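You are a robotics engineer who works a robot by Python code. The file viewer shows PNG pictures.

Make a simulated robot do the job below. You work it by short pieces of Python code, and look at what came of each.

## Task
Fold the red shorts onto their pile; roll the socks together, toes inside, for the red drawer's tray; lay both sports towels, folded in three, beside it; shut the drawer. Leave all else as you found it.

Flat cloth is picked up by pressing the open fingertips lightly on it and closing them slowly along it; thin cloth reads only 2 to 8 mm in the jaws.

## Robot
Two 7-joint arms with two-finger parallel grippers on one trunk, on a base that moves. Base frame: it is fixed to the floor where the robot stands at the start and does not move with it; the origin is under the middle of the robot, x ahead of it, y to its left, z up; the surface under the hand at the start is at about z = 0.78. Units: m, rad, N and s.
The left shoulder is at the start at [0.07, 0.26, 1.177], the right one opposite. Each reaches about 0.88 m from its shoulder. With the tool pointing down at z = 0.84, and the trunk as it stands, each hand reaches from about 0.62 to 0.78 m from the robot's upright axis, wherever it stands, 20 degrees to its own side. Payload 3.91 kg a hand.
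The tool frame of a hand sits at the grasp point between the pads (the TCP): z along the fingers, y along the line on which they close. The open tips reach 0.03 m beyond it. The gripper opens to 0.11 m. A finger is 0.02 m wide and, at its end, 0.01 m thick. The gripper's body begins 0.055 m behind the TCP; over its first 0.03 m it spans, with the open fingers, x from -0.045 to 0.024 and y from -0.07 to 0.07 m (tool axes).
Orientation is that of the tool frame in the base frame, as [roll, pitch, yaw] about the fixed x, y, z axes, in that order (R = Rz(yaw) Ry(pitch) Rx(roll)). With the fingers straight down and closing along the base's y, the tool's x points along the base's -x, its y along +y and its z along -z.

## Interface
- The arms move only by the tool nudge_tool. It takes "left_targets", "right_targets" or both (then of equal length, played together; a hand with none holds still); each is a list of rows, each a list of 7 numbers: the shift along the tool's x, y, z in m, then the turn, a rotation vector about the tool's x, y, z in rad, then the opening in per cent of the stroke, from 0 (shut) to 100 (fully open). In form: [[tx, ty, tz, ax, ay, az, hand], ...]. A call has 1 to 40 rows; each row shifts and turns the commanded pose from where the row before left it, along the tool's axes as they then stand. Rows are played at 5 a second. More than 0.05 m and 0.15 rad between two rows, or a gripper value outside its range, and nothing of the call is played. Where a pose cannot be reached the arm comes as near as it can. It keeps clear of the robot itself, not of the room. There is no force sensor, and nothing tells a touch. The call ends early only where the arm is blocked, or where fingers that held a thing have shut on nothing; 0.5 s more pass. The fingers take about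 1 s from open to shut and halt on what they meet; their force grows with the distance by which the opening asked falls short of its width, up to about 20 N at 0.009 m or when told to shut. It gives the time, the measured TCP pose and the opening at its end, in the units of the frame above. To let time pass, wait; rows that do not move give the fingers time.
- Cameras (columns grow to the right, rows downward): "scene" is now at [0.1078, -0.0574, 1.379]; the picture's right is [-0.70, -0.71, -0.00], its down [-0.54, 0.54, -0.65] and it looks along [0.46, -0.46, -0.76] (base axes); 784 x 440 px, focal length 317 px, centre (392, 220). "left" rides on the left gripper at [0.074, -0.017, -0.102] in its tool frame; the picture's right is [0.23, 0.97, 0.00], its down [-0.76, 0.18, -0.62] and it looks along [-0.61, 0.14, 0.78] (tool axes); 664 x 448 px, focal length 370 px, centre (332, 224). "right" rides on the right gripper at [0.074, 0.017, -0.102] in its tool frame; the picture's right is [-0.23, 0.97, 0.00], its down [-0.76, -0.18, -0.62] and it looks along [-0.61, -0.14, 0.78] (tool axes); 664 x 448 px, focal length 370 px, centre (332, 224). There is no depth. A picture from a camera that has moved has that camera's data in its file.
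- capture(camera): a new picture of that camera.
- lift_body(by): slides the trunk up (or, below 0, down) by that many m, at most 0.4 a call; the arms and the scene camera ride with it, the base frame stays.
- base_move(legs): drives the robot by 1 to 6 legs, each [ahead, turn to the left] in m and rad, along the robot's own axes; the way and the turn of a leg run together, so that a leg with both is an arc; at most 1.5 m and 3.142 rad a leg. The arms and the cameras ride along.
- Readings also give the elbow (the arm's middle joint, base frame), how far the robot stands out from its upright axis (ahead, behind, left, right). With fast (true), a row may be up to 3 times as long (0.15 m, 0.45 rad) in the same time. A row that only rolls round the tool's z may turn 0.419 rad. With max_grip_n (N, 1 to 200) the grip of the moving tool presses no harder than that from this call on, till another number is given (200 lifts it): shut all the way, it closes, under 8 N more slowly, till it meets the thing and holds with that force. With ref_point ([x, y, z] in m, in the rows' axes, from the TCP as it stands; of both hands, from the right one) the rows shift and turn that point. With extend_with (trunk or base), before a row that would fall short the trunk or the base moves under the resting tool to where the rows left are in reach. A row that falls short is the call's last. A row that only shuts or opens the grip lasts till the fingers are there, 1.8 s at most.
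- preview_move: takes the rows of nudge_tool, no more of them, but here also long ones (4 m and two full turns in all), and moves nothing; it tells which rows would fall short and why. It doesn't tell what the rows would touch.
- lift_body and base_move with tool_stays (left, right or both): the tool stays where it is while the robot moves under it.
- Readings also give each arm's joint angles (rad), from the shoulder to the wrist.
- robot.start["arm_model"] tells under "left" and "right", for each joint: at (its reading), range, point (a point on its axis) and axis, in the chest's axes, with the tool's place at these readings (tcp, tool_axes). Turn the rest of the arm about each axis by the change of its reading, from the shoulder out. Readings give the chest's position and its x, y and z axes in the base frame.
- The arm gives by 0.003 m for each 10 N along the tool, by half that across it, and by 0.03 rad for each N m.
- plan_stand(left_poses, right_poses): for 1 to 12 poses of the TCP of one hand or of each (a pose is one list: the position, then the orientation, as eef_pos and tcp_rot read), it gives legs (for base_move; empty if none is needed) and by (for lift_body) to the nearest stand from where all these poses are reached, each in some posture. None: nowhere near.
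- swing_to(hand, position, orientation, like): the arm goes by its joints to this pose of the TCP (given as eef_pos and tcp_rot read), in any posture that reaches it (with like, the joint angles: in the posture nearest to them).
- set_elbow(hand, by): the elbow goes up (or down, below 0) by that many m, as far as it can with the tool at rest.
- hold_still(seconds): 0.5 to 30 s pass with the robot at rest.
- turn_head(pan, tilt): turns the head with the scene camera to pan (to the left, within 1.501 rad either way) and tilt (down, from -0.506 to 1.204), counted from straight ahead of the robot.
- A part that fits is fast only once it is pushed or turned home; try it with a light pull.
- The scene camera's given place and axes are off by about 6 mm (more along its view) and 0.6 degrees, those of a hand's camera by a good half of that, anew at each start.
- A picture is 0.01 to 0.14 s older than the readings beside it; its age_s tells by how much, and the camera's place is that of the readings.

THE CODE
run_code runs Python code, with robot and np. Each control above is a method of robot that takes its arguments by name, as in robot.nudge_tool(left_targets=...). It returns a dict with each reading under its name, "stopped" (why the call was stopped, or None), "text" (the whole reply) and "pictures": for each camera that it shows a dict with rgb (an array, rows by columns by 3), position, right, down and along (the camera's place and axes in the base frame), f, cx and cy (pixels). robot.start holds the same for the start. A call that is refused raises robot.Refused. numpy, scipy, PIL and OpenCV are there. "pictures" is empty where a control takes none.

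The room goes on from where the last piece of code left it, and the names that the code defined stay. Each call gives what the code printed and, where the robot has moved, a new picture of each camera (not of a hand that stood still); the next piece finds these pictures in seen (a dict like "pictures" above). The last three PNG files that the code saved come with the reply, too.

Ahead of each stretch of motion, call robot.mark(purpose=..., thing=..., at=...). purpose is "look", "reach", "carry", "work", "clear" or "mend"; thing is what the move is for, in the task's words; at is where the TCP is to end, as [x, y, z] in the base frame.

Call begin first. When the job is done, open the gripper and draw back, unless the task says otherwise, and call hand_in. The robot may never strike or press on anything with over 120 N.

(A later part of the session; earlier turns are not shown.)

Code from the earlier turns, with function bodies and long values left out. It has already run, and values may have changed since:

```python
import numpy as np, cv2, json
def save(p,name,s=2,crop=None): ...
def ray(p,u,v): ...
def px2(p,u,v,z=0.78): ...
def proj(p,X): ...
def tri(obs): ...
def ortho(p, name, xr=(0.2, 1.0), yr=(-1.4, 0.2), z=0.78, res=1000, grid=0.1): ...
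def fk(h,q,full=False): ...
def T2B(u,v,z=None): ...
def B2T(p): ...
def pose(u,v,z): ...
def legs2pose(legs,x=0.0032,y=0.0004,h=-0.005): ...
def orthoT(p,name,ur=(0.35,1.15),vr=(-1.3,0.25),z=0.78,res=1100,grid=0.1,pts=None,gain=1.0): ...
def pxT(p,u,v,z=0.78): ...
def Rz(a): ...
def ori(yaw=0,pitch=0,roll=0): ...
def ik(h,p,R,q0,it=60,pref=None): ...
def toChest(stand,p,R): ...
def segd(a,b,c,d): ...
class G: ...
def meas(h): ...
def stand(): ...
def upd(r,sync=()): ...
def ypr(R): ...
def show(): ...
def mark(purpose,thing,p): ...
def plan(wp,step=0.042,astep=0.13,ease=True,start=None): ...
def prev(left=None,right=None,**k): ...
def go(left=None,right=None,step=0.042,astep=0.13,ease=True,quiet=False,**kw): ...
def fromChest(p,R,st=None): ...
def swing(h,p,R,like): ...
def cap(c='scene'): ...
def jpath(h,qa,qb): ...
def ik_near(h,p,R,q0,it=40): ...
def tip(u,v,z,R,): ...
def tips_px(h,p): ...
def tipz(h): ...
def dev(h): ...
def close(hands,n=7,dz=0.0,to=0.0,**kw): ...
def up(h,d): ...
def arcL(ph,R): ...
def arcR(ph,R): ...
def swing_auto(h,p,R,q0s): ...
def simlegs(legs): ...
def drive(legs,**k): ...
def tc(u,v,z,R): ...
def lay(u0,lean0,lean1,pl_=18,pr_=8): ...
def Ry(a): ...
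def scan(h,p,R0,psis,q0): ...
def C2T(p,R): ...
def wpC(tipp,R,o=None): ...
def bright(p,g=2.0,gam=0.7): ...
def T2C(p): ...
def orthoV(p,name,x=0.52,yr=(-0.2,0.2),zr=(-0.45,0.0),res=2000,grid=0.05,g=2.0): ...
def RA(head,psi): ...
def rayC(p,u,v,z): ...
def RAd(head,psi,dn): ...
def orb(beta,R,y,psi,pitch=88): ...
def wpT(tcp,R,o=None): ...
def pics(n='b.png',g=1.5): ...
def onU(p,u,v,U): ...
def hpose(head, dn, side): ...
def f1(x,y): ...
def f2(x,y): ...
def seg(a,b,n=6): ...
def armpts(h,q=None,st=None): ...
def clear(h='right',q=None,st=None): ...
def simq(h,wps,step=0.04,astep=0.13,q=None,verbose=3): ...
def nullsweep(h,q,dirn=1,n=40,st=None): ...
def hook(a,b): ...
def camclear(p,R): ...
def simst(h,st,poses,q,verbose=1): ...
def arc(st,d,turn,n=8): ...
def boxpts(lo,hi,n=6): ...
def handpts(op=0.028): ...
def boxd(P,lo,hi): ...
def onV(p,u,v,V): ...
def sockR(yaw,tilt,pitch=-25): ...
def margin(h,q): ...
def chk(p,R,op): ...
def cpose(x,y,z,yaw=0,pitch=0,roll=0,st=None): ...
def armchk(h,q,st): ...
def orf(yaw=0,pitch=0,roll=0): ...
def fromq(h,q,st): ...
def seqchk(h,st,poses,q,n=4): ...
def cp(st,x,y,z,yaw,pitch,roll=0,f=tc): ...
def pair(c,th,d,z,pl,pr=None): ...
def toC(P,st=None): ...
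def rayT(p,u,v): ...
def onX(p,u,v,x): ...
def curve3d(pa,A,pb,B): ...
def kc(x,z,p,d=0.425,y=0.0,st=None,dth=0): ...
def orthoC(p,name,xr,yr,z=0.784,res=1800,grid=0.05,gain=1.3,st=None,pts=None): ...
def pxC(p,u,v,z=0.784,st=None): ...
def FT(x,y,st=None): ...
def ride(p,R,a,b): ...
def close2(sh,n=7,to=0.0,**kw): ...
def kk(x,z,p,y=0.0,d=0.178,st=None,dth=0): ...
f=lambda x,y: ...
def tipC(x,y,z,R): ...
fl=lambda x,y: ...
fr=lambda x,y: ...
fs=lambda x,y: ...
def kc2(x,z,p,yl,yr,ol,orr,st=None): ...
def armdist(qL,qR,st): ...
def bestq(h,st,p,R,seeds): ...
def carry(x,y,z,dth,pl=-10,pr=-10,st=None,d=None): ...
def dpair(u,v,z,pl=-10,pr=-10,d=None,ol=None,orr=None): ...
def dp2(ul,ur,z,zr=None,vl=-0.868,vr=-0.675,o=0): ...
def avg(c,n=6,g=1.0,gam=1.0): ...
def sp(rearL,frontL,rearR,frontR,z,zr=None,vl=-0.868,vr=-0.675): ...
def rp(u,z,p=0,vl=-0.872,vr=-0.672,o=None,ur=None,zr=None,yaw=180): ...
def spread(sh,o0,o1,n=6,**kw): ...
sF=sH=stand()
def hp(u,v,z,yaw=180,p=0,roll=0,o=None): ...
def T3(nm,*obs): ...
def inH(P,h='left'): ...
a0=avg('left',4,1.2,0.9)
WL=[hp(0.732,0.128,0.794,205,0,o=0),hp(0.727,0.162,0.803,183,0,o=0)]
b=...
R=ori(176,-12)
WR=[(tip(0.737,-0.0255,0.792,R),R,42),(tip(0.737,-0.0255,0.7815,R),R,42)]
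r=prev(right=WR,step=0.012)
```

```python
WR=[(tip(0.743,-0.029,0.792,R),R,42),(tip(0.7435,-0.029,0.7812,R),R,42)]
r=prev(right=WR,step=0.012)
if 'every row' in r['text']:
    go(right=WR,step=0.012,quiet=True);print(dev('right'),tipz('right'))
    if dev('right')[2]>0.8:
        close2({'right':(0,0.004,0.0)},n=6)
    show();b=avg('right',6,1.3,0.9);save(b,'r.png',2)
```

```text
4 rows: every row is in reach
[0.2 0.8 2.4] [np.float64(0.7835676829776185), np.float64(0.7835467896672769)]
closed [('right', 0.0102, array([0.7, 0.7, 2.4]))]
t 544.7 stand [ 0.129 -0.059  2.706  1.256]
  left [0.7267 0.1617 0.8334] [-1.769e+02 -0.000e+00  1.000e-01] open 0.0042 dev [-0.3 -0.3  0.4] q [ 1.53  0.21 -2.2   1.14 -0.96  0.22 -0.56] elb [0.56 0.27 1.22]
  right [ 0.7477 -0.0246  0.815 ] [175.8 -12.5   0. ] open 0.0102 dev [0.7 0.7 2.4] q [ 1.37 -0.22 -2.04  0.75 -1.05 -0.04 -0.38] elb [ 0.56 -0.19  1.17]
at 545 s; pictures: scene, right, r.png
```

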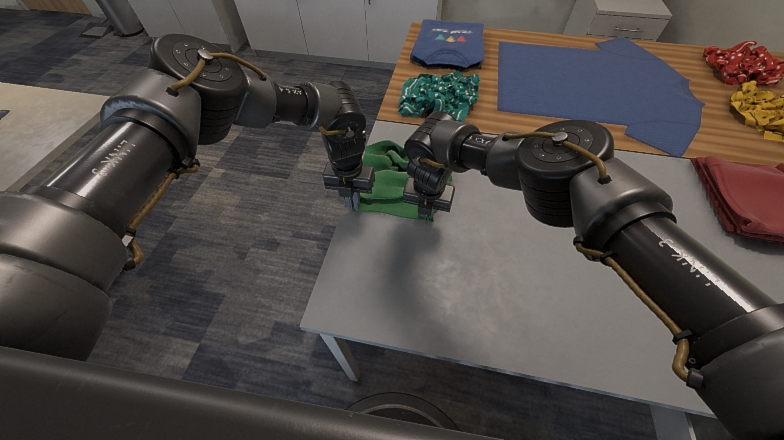

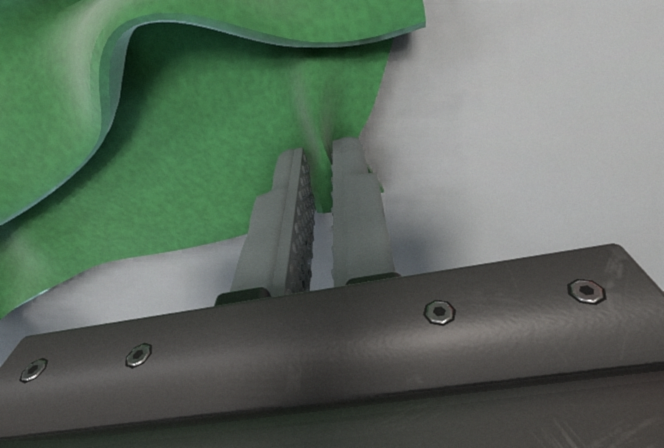

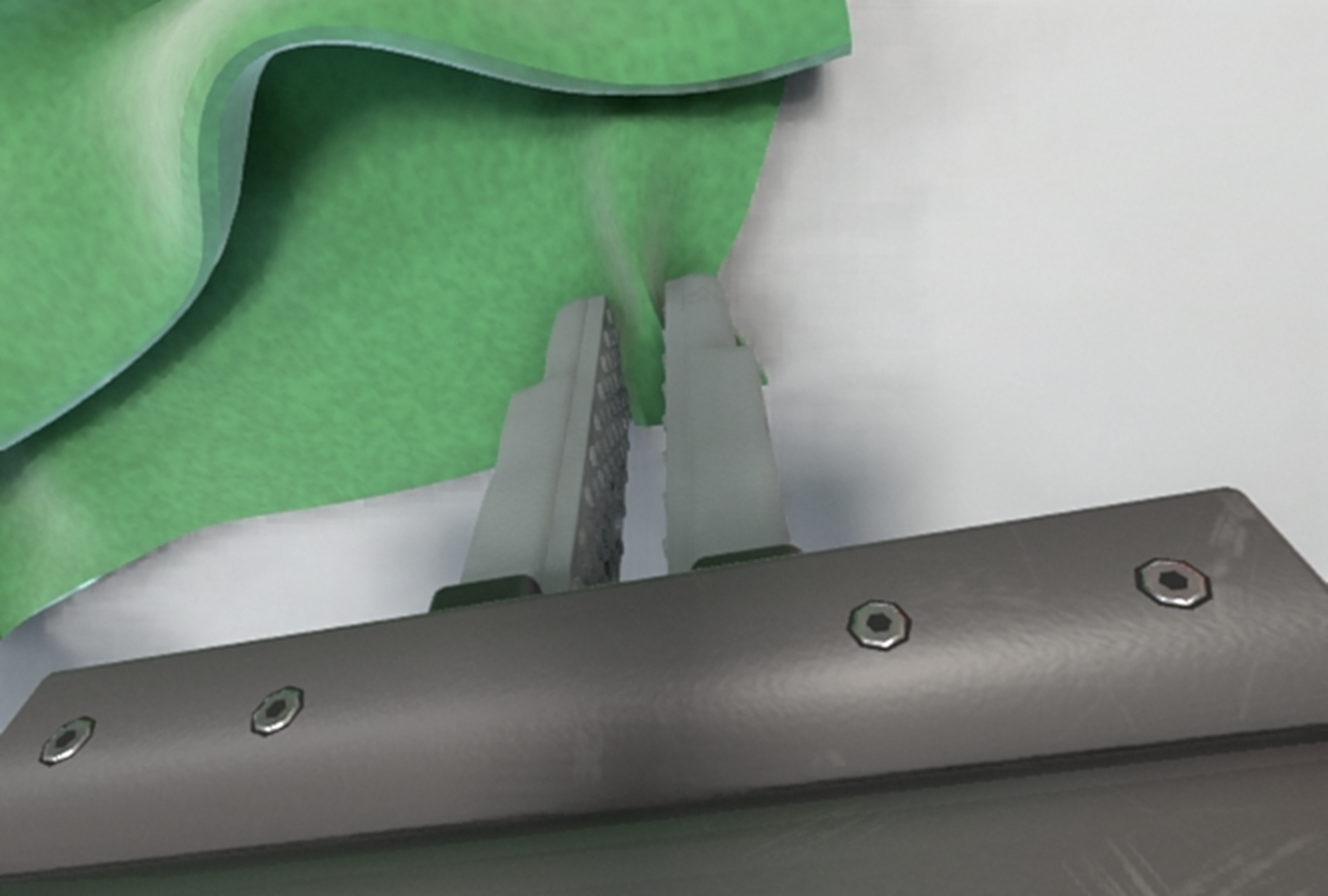

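```python
def gk(x,z,p,y=-0.02,d=0.19,st=None,o=None,dp=-10,dx=0.008):
    st=st or sH
    Rl=ori(st[2]+180,p);Rr=ori(st[2]+180,p+dp)
    return (tc(*FT(x,y+d/2,st),z,Rl),Rl,o),(tc(*FT(x+dx,y-d/2,st),z,Rr),Rr,o)
sU=(sH[0],sH[1],sH[2],1.43)
print(toC(meas('left')[0]),toC(meas('right')[0]))
P=[('a',gk(0.60,0.97,0,0.10)),('b',gk(0.56,1.12,-12,0.04)),('c',gk(0.48,1.28,-30,0.0)),('top',gk(0.40,1.37,-42)),('t2',gk(0.40,1.30,-38)),('l1',gk(0.52,1.17,-28)),('l2',gk(0.64,1.04,-22))]
ql=seqchk('left',sU,[(n,w[0][0],w[0][1]) for n,w in P],G.st['left_joint angles'])
qr=seqchk('right',sU,[(n,w[1][0],w[1][1]) for n,w in P],G.st['right_joint angles'])
P=[('l2',gk(0.64,1.04,-22)),('l3',gk(0.70,0.95,-22)),('f1',gk(0.64,0.92,-14)),('f2',gk(0.56,0.86,-5)),('f3',gk(0.525,0.79,0))]
ql=seqchk('left',sH,[(n,w[0][0],w[0][1]) for n,w in P],ql)
qr=seqchk('right',sH,[(n,w[1][0],w[1][1]) for n,w in P],qr)
```

```text
[0.60795781 0.1925138  0.8334    ] [0.62015139 0.0054353  0.815     ]
  l a 0.0 m 0.37 [ 1.52  0.23 -2.2   1.18 -0.95  0.18 -0.55] [0.56 0.28 1.39]
  l b 0.0 m 0.34 [ 1.8   0.29 -2.03  1.76 -1.12 -0.06 -0.12] [0.55 0.3  1.5 ]
  l c 0.0 m 0.14 [ 2.17  0.18 -1.84  2.29 -1.33 -0.11  0.52] [0.5  0.26 1.64]
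  l top 0.036 m 0.05 [ 2.53  0.02 -1.65  2.46 -1.34  0.06  0.97] [0.41 0.19 1.74]
  l t2 0.048 m 0.05 [ 2.46 -0.1  -1.85  2.46 -1.22 -0.13  1.06] [0.43 0.15 1.71]
  l l1 0.007 m 0.05 [ 2.    0.06 -2.11  2.08 -1.11 -0.31  0.39] [0.54 0.22 1.57]
  l l2 0.0 m 0.32 [ 1.67  0.03 -2.24  1.39 -0.86 -0.17 -0.18] [0.57 0.21 1.45]
  r a 0.0 m 0.23 [ 1.41 -0.17 -2.02  0.9  -1.06 -0.03 -0.43] [ 0.57 -0.21  1.36]
  r b 0.0 m 0.18 [ 1.69  0.12 -1.86  1.72 -1.29 -0.31  0.02] [ 0.59 -0.32  1.46]
  r c 0.0 m 0.05 [ 2.17  0.09 -1.89  2.39 -1.42 -0.3   0.71] [ 0.53 -0.31  1.64]
  r top 0.117 m 0.05 [ 2.69 -0.03 -1.84  2.46 -1.26 -0.17  1.16] [ 0.38 -0.26  1.77]
  r t2 0.13 m 0.05 [ 2.7  -0.29 -2.15  2.46 -1.   -0.45  1.25] [ 0.37 -0.17  1.74]
  r l1 0.077 m 0.05 [ 2.16 -0.08 -2.47  2.22 -0.83 -0.56  0.54] [ 0.53 -0.25  1.62]
  r l2 0.0 m 0.05 [ 1.77  0.02 -2.52  1.57 -0.62 -0.36 -0.02] [ 0.59 -0.29  1.48]
  l l2 0.0 m 0.42 [ 1.99  0.09 -2.1   1.53 -1.04  0.06 -0.13] [0.54 0.23 1.4 ]
  l l3 0.0 m 0.35 [ 1.78 -0.   -2.21  1.18 -0.91  0.07 -0.31] [0.56 0.2  1.32]
  l f1 0.0 m 0.36 [ 1.76  0.03 -2.18  1.32 -0.96  0.09 -0.24] [0.56 0.21 1.31]
  l f2 0.0 m 0.39 [ 1.67  0.06 -2.17  1.47 -0.97  0.08 -0.15] [0.56 0.22 1.28]
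  l f3 0.0 m 0.35 [ 1.54  0.04 -2.22  1.4  -0.93  0.07 -0.17] [0.56 0.21 1.22]
  r l2 0.0 m 0.17 [ 2.13  0.09 -2.39  1.74 -0.75 -0.12  0.03] [ 0.54 -0.31  1.44]
  r l3 0.0 m 0.09 [ 1.89  0.03 -2.47  1.42 -0.64 -0.12 -0.12] [ 0.58 -0.29  1.35]
  r f1 0.0 m 0.1 [ 1.89  0.05 -2.45  1.56 -0.68 -0.09 -0.06] [ 0.58 -0.3   1.35]
  r f2 0.0 m 0.11 [ 1.81  0.06 -2.45  1.68 -0.69 -0.11  0.01] [ 0.58 -0.3   1.32]
  r f3 0.0 m 0.08 [ 1.66  0.04 -2.49  1.62 -0.65 -0.12 -0.01] [ 0.59 -0.29  1.27]
at 545 s; pictures: none, as the robot has not moved
```

```python
print(robot.start['arm_model']['left'].get('slides'))
def best(h,st,p,R,q0,n=12):
    rng=np.random.default_rng(0);out=[]
    for i in range(n):
        q,e=ik_near(h,*toChest(st,p,R),np.array(q0)+(rng.normal(0,0.3,7) if i else 0))
        if e<2e-3: out.append((margin(h,q),q))
    return max(out,key=lambda t:t[0]) if out else (None,None)
for x in (0.32,0.36,0.40):
    for p in (10,0,-12,-24):
        w=gk(x,1.36,p,0.0,dp=0,dx=0)
        m,q=best('left',sU,w[0][0],w[0][1],[2.3,0.1,-1.8,2.0,-1.3,0.1,0.6])
        print(x,p,m and round(m,2),None if q is None else (q.round(2),toC(armpts('left',q,sU)[1]).round(2)))
```

```text
[False, False, False, False, False, False, False]
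0.32 10 0.29 (array([ 2.3 ,  0.32, -1.61,  2.22, -1.17,  0.81,  0.48]), array([0.35, 0.35, 1.67]))
0.32 0 0.18 (array([ 2.59,  0.27, -1.88,  2.33, -0.83,  0.69,  0.6 ]), array([0.27, 0.33, 1.74]))
0.32 -12 0.06 (array([ 2.68,  0.23, -1.84,  2.46, -0.83,  0.51,  0.73]), array([0.24, 0.32, 1.76]))
0.32 -24 None None
0.36 10 0.42 (array([ 2.42,  0.28, -1.89,  2.09, -1.01,  0.84,  0.33]), array([0.32, 0.34, 1.7 ]))
0.36 0 0.31 (array([ 2.38,  0.3 , -1.71,  2.21, -1.15,  0.67,  0.43]), array([0.33, 0.34, 1.7 ]))
0.36 -12 0.16 (array([ 2.63,  0.23, -1.92,  2.35, -0.88,  0.49,  0.58]), array([0.26, 0.32, 1.75]))
0.36 -24 None None
0.4 10 0.51 (array([ 2.46,  0.22, -2.05,  1.96, -0.94,  0.88,  0.2 ]), array([0.32, 0.32, 1.71]))
0.4 0 0.43 (array([ 2.49,  0.24, -1.98,  2.09, -0.96,  0.7 ,  0.3 ]), array([0.31, 0.32, 1.72]))
0.4 -12 0.28 (array([ 2.41,  0.27, -1.75,  2.23, -1.18,  0.48,  0.43]), array([0.32, 0.33, 1.7 ]))
0.4 -24 0.13 (array([ 2.65,  0.18, -1.95,  2.39, -0.93,  0.27,  0.6 ]), array([0.26, 0.3 , 1.76]))
at 545 s; pictures: none, as the robot has not moved
```

```python
mark('work','green towel',gk(0.33,1.37,0,-0.01)[0][0])
upd(robot.lift_body(by=0.174),('left','right'));show()
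W=[gk(0.585,1.10,-6,0.06,dp=-8),gk(0.48,1.28,-6,0.01,dp=-5),gk(0.375,1.365,0,-0.01,dp=-4),gk(0.335,1.375,3,-0.01,dp=-4)]
r=prev(left=[w[0] for w in W],right=[w[1] for w in W],step=0.036)
```

```text
t 547.4 stand [ 0.129 -0.059  2.706  1.43 ]
  left [0.727  0.1624 1.0059] [-1.769e+02 -0.000e+00  1.000e-01] open 0.0042 dev [0. 0. 0.] q [ 1.53  0.21 -2.21  1.14 -0.95  0.22 -0.56] elb [0.56 0.27 1.4 ]
  right [ 0.7481 -0.0241  0.987 ] [175.8 -12.3  -0. ] open 0.0099 dev [0. 0. 0.] q [ 1.36 -0.22 -2.02  0.74 -1.06 -0.06 -0.41] elb [ 0.56 -0.19  1.34]
17 rows: every row is in reach
at 548 s; pictures: scene, right, left
```

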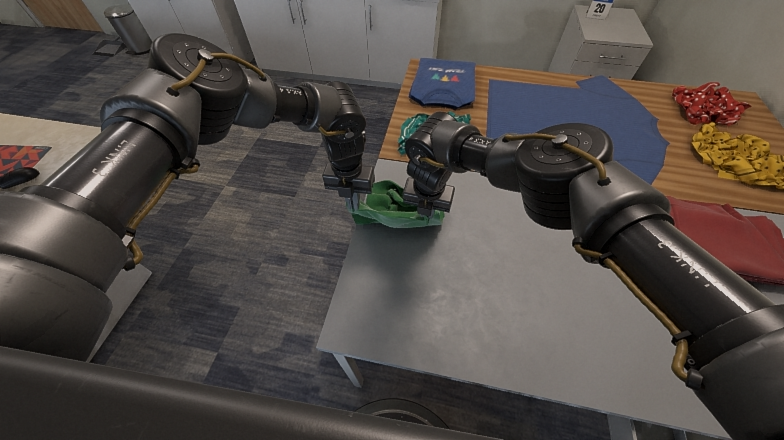

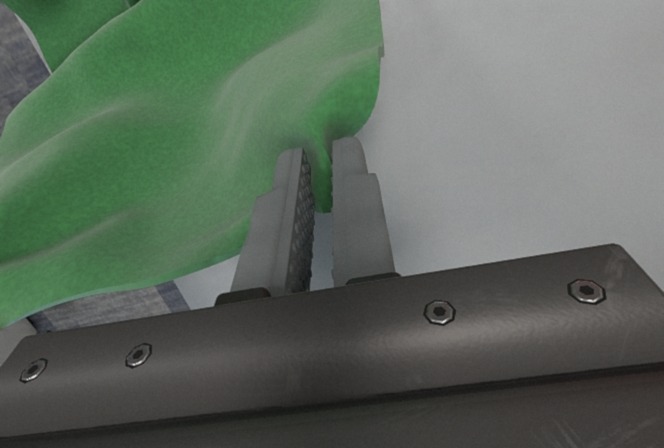

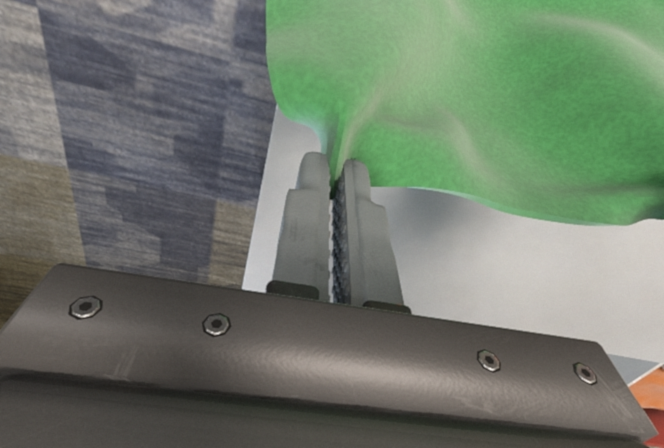

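```python
go(left=[w[0] for w in W],right=[w[1] for w in W],step=0.036)
ps=avg('scene',6,1.3,0.9);save(ps,'s.png',2)
```

```text
t 551.9 stand [ 0.129 -0.059  2.706  1.429]
  left [0.4595 0.042  1.4063] [-177.3    2.8   -0.2] open 0.0042 dev [-1.2  0.5  1.3] q [ 2.39  0.29 -1.63  2.21 -1.16  0.77  0.48] elb [0.43 0.29 1.7 ]
  right [ 0.4771 -0.1498  1.4075] [-177.1   -0.8   -0.2] open 0.0102 dev [ 1.5 -1.8  2.5] q [ 2.4   0.34 -1.64  2.26 -1.18  0.72  0.46] elb [ 0.46 -0.4   1.7 ]
at 552 s; pictures: scene, right, left, s.png
```

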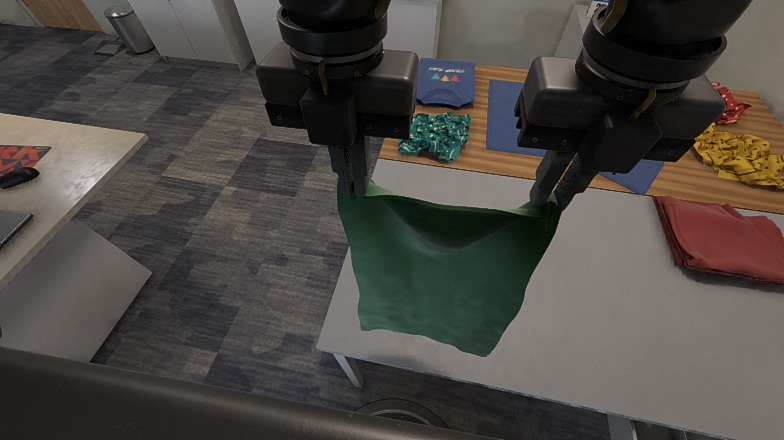

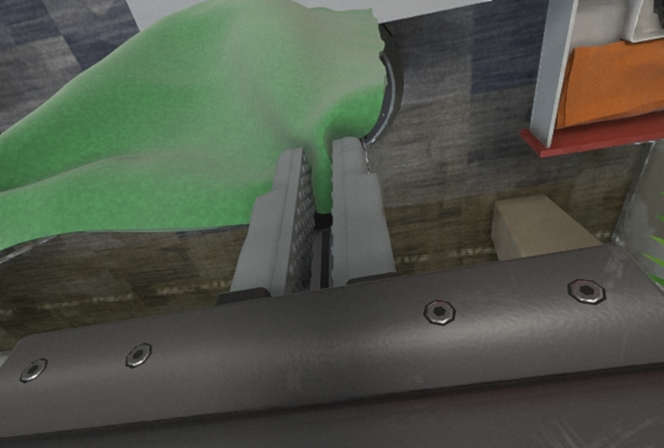

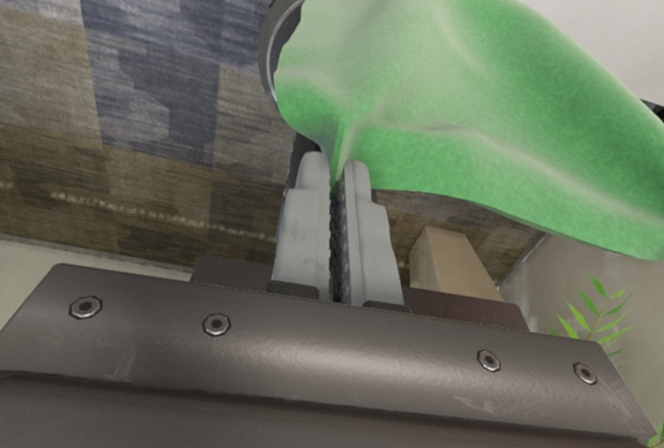

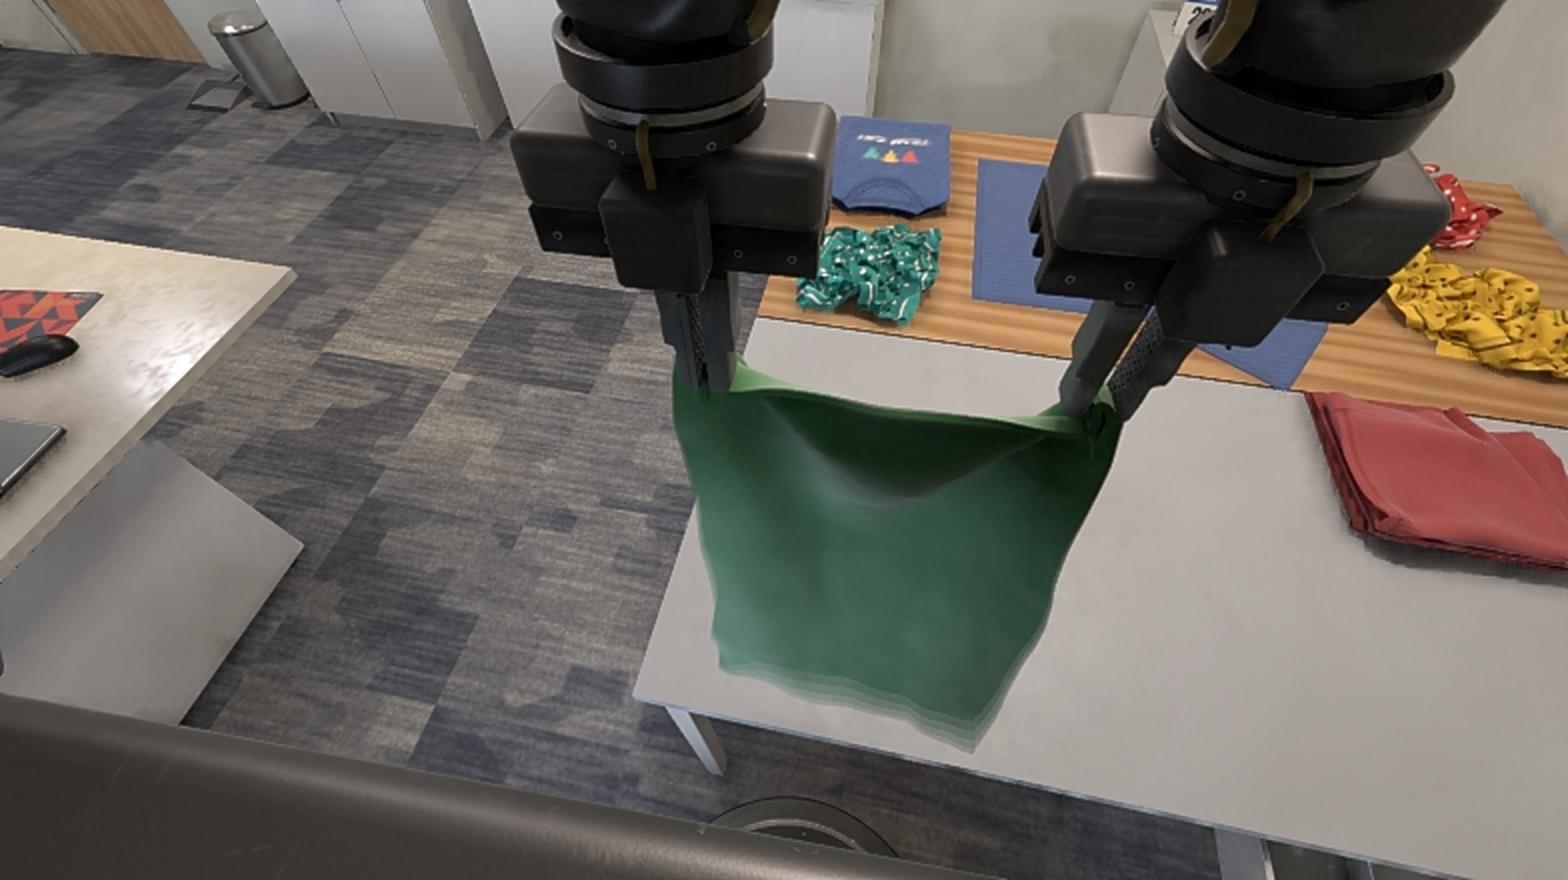

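```python
upd(robot.hold_still(seconds=1.5))
ps=avg('scene',4,1.5,0.85);save(ps,'s.png',5,crop=(320,170,580,400))
b=cap('right');save(b,'r.png',4,crop=(250,0,450,120))
for z in (0.80,0.83,0.86,0.89):
    A=toC(pxT(ps,361,331,z));B=toC(pxT(ps,487,362,z));print(z,A.round(3),B.round(3),np.linalg.norm(A-B).round(3))
```

```text
0.8 [0.351 0.125 0.8  ] [ 0.326 -0.192  0.8  ] 0.318
0.83 [0.343 0.121 0.83 ] [ 0.319 -0.185  0.83 ] 0.307
0.86 [0.335 0.116 0.86 ] [ 0.311 -0.178  0.86 ] 0.295
0.89 [0.327 0.112 0.89 ] [ 0.304 -0.17   0.89 ] 0.283
at 557 s; pictures: scene, s.png, r.png
```

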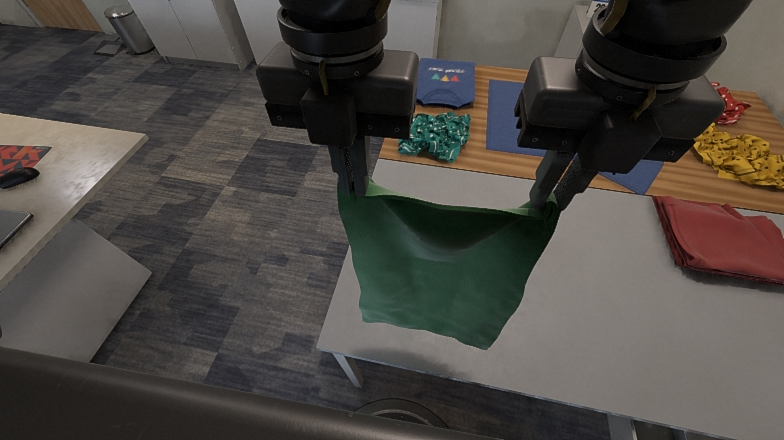

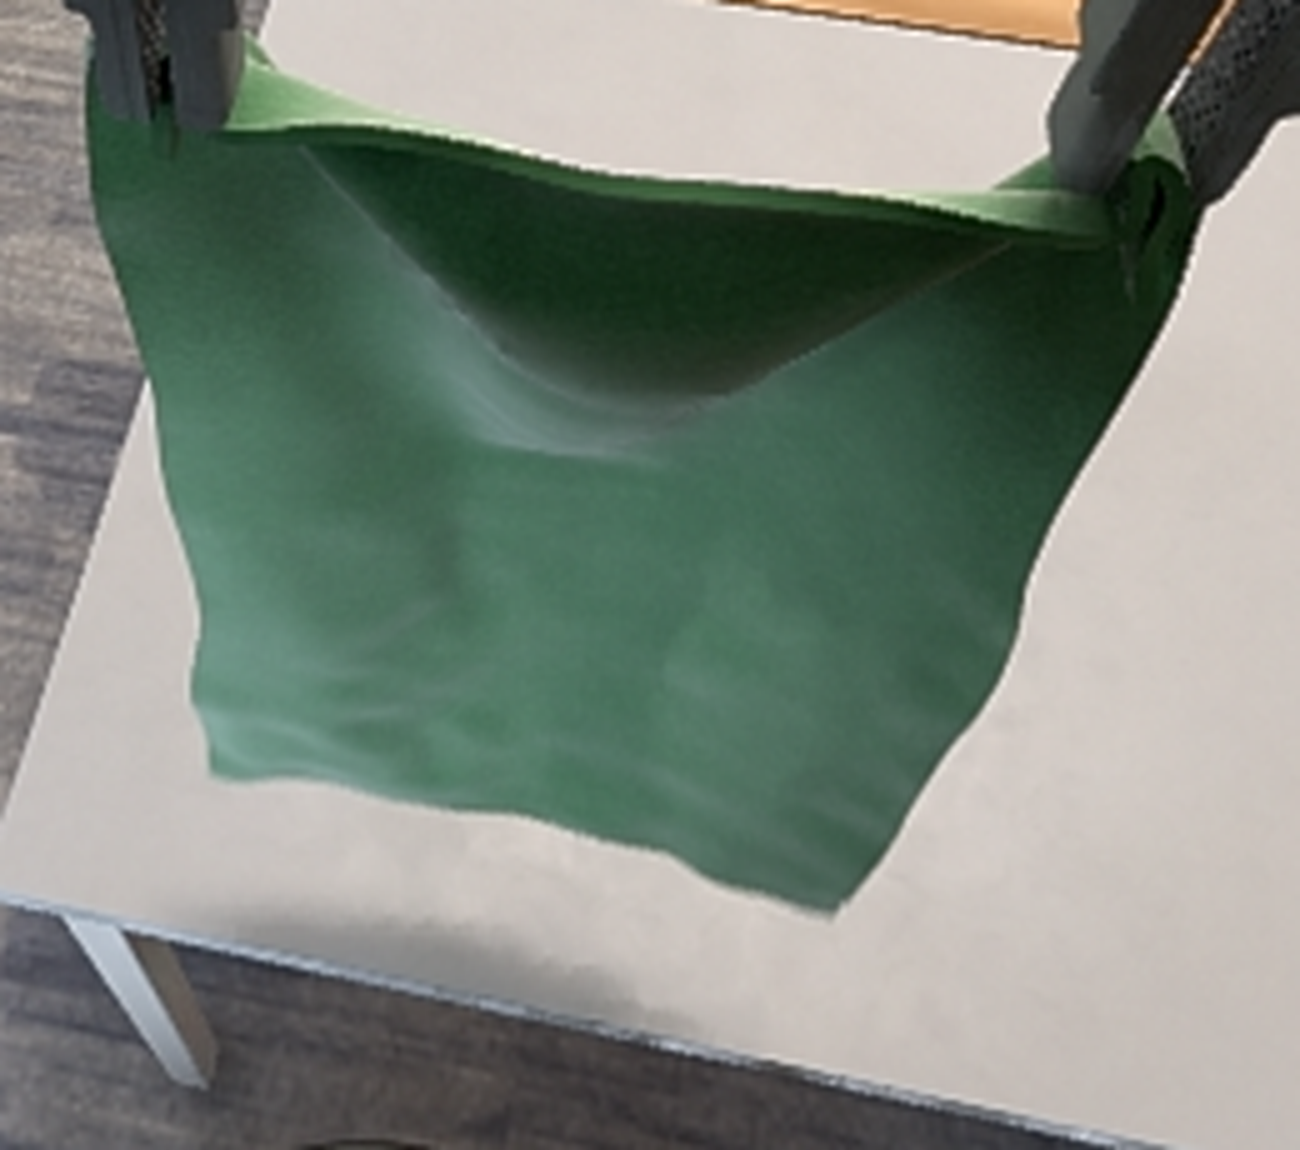

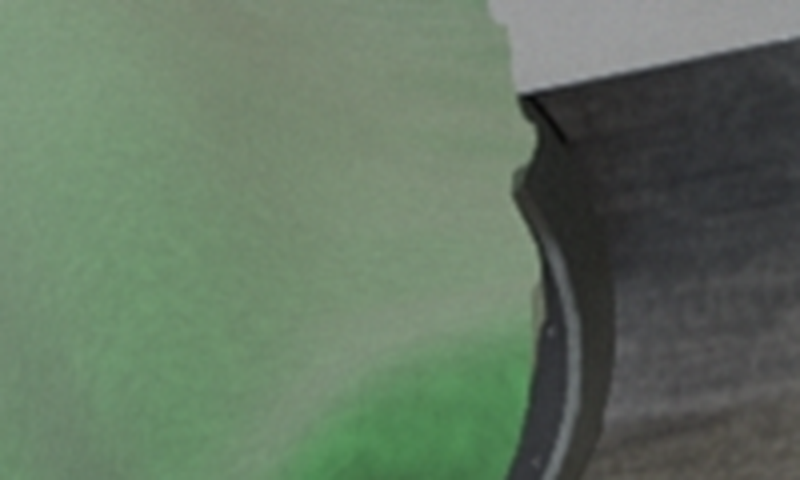

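```python
mark('work','green towel',gk(0.70,0.965,-20,-0.01)[0][0])
upd(robot.lift_body(by=-0.065),('left','right'))
W=[gk(0.375,1.285,0,-0.01,dp=-4),gk(0.46,1.215,-5,-0.01,dp=-5),gk(0.58,1.09,-12,-0.01,dp=-7),gk(0.695,0.968,-20,-0.01,dp=-8)]
r=prev(left=[w[0] for w in W],right=[w[1] for w in W],step=0.034)
if 'every row' in r['text']:
    go(left=[w[0] for w in W],right=[w[1] for w in W],step=0.034)
    ps=avg('scene',6,1.4,0.9);save(ps,'s.png',2)
    orthoC(ps,'o.png',(0.25,0.85),(-0.3,0.25))
```

```text
16 rows: every row is in reach
t 561.7 stand [ 0.129 -0.059  2.706  1.365]
  left [0.8075 0.0564 0.9953] [-177.6  -19.8   -0.2] open 0.0042 dev [-1.  -1.5 -0.9] q [ 1.6  -0.01 -2.23  1.04 -0.85  0.02 -0.41] elb [0.56 0.19 1.36]
  right [ 0.8225 -0.1323  0.9942] [-1.771e+02 -2.820e+01  1.000e-01] open 0.0102 dev [ 0.9 -0.7 -0.3] q [ 1.58  0.1  -2.17  1.2  -0.82 -0.24 -0.41] elb [ 0.59 -0.31  1.35]
at 562 s; pictures: scene, right, left, s.png, o.png
```

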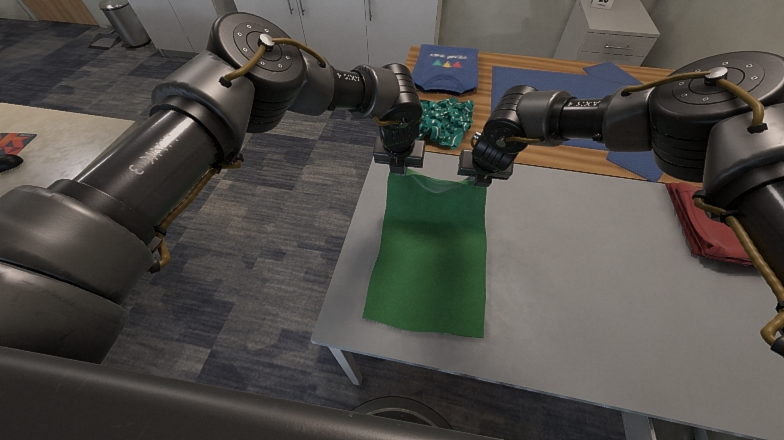

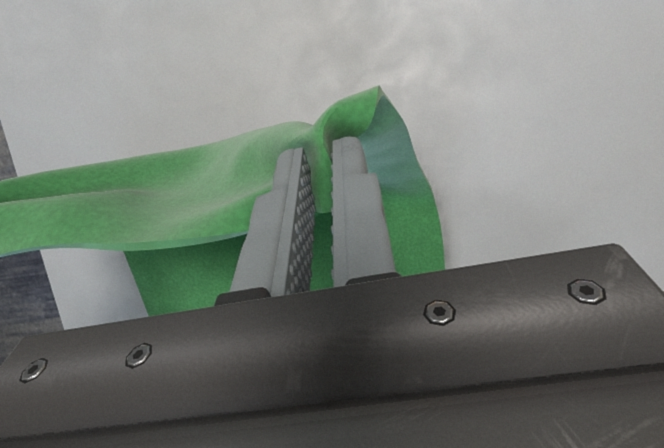

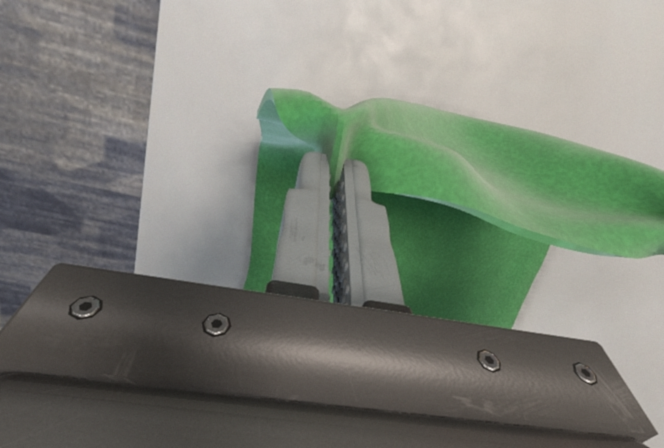

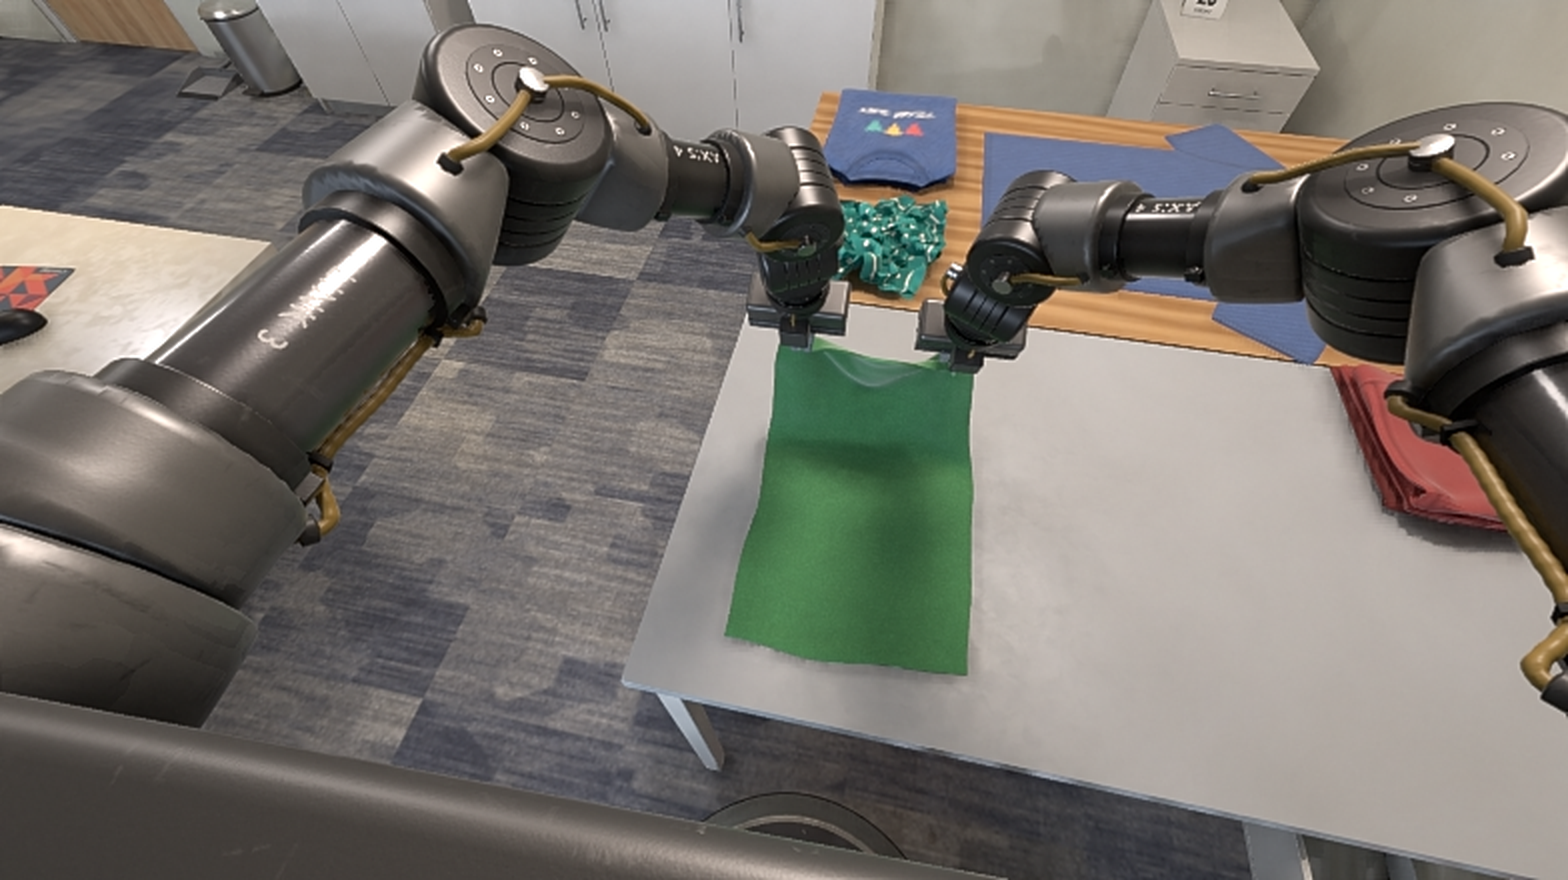

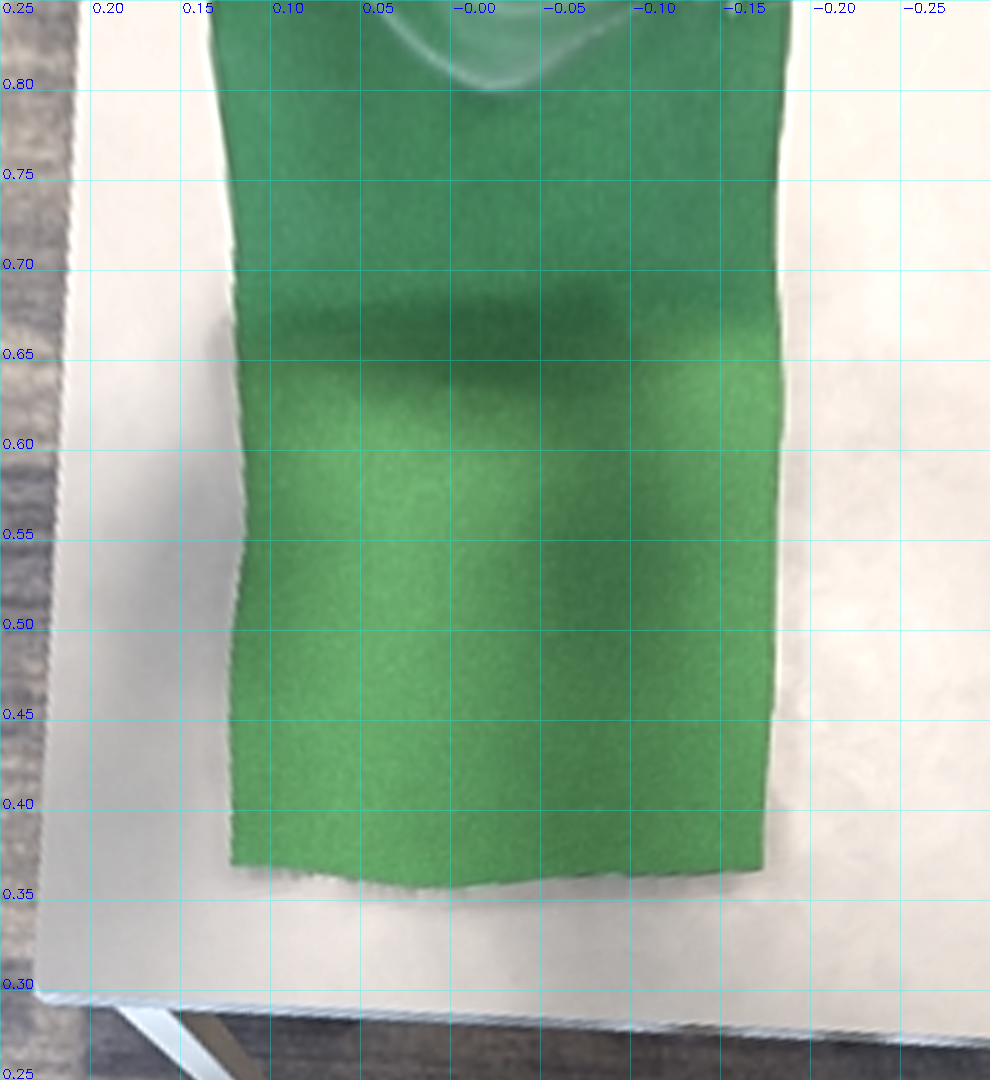

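```python
yc=-0.013
W=[gk(0.703,0.938,-24,yc,dp=-8,dx=0.012),gk(0.672,0.895,-20,yc,dp=-9,dx=0.014),gk(0.622,0.85,-13,yc,dp=-10,dx=0.015),gk(0.575,0.815,-5,yc,dp=-11,dx=0.015),gk(0.55,0.798,0,yc,dp=-12,dx=0.015)]
mark('work','green towel',W[-1][0][0])
r=prev(left=[w[0] for w in W],right=[w[1] for w in W],step=0.025)
if 'every row' in r['text']:
    go(left=[w[0] for w in W],right=[w[1] for w in W],step=0.025)
    ps=avg('scene',6,1.4,0.9)
    orthoC(ps,'o.png',(0.25,0.85),(-0.3,0.25))
    a=avg('left',4,1.2,0.9);b=avg('right',4,1.3,0.9);save(a,'l.png',2);save(b,'r.png',2)
```

```text
11 rows: every row is in reach
t 564.8 stand [ 0.129 -0.059  2.706  1.365]
  left [0.6736 0.0472 0.8274] [-1.776e+02  0.000e+00  1.000e-01] open 0.0042 dev [-0.4 -1.4 -0.6] q [ 1.25 -0.03 -2.14  0.93 -0.94  0.05 -0.52] elb [0.54 0.18 1.23]
  right [ 0.6929 -0.1407  0.8268] [-1.771e+02 -1.210e+01  1.000e-01] open 0.0102 dev [ 1.2  0.1 -0.5] q [ 1.26  0.11 -2.13  1.18 -0.82 -0.26 -0.45] elb [ 0.57 -0.31  1.23]
at 565 s; pictures: scene, right, left, o.png, l.png, r.png
```

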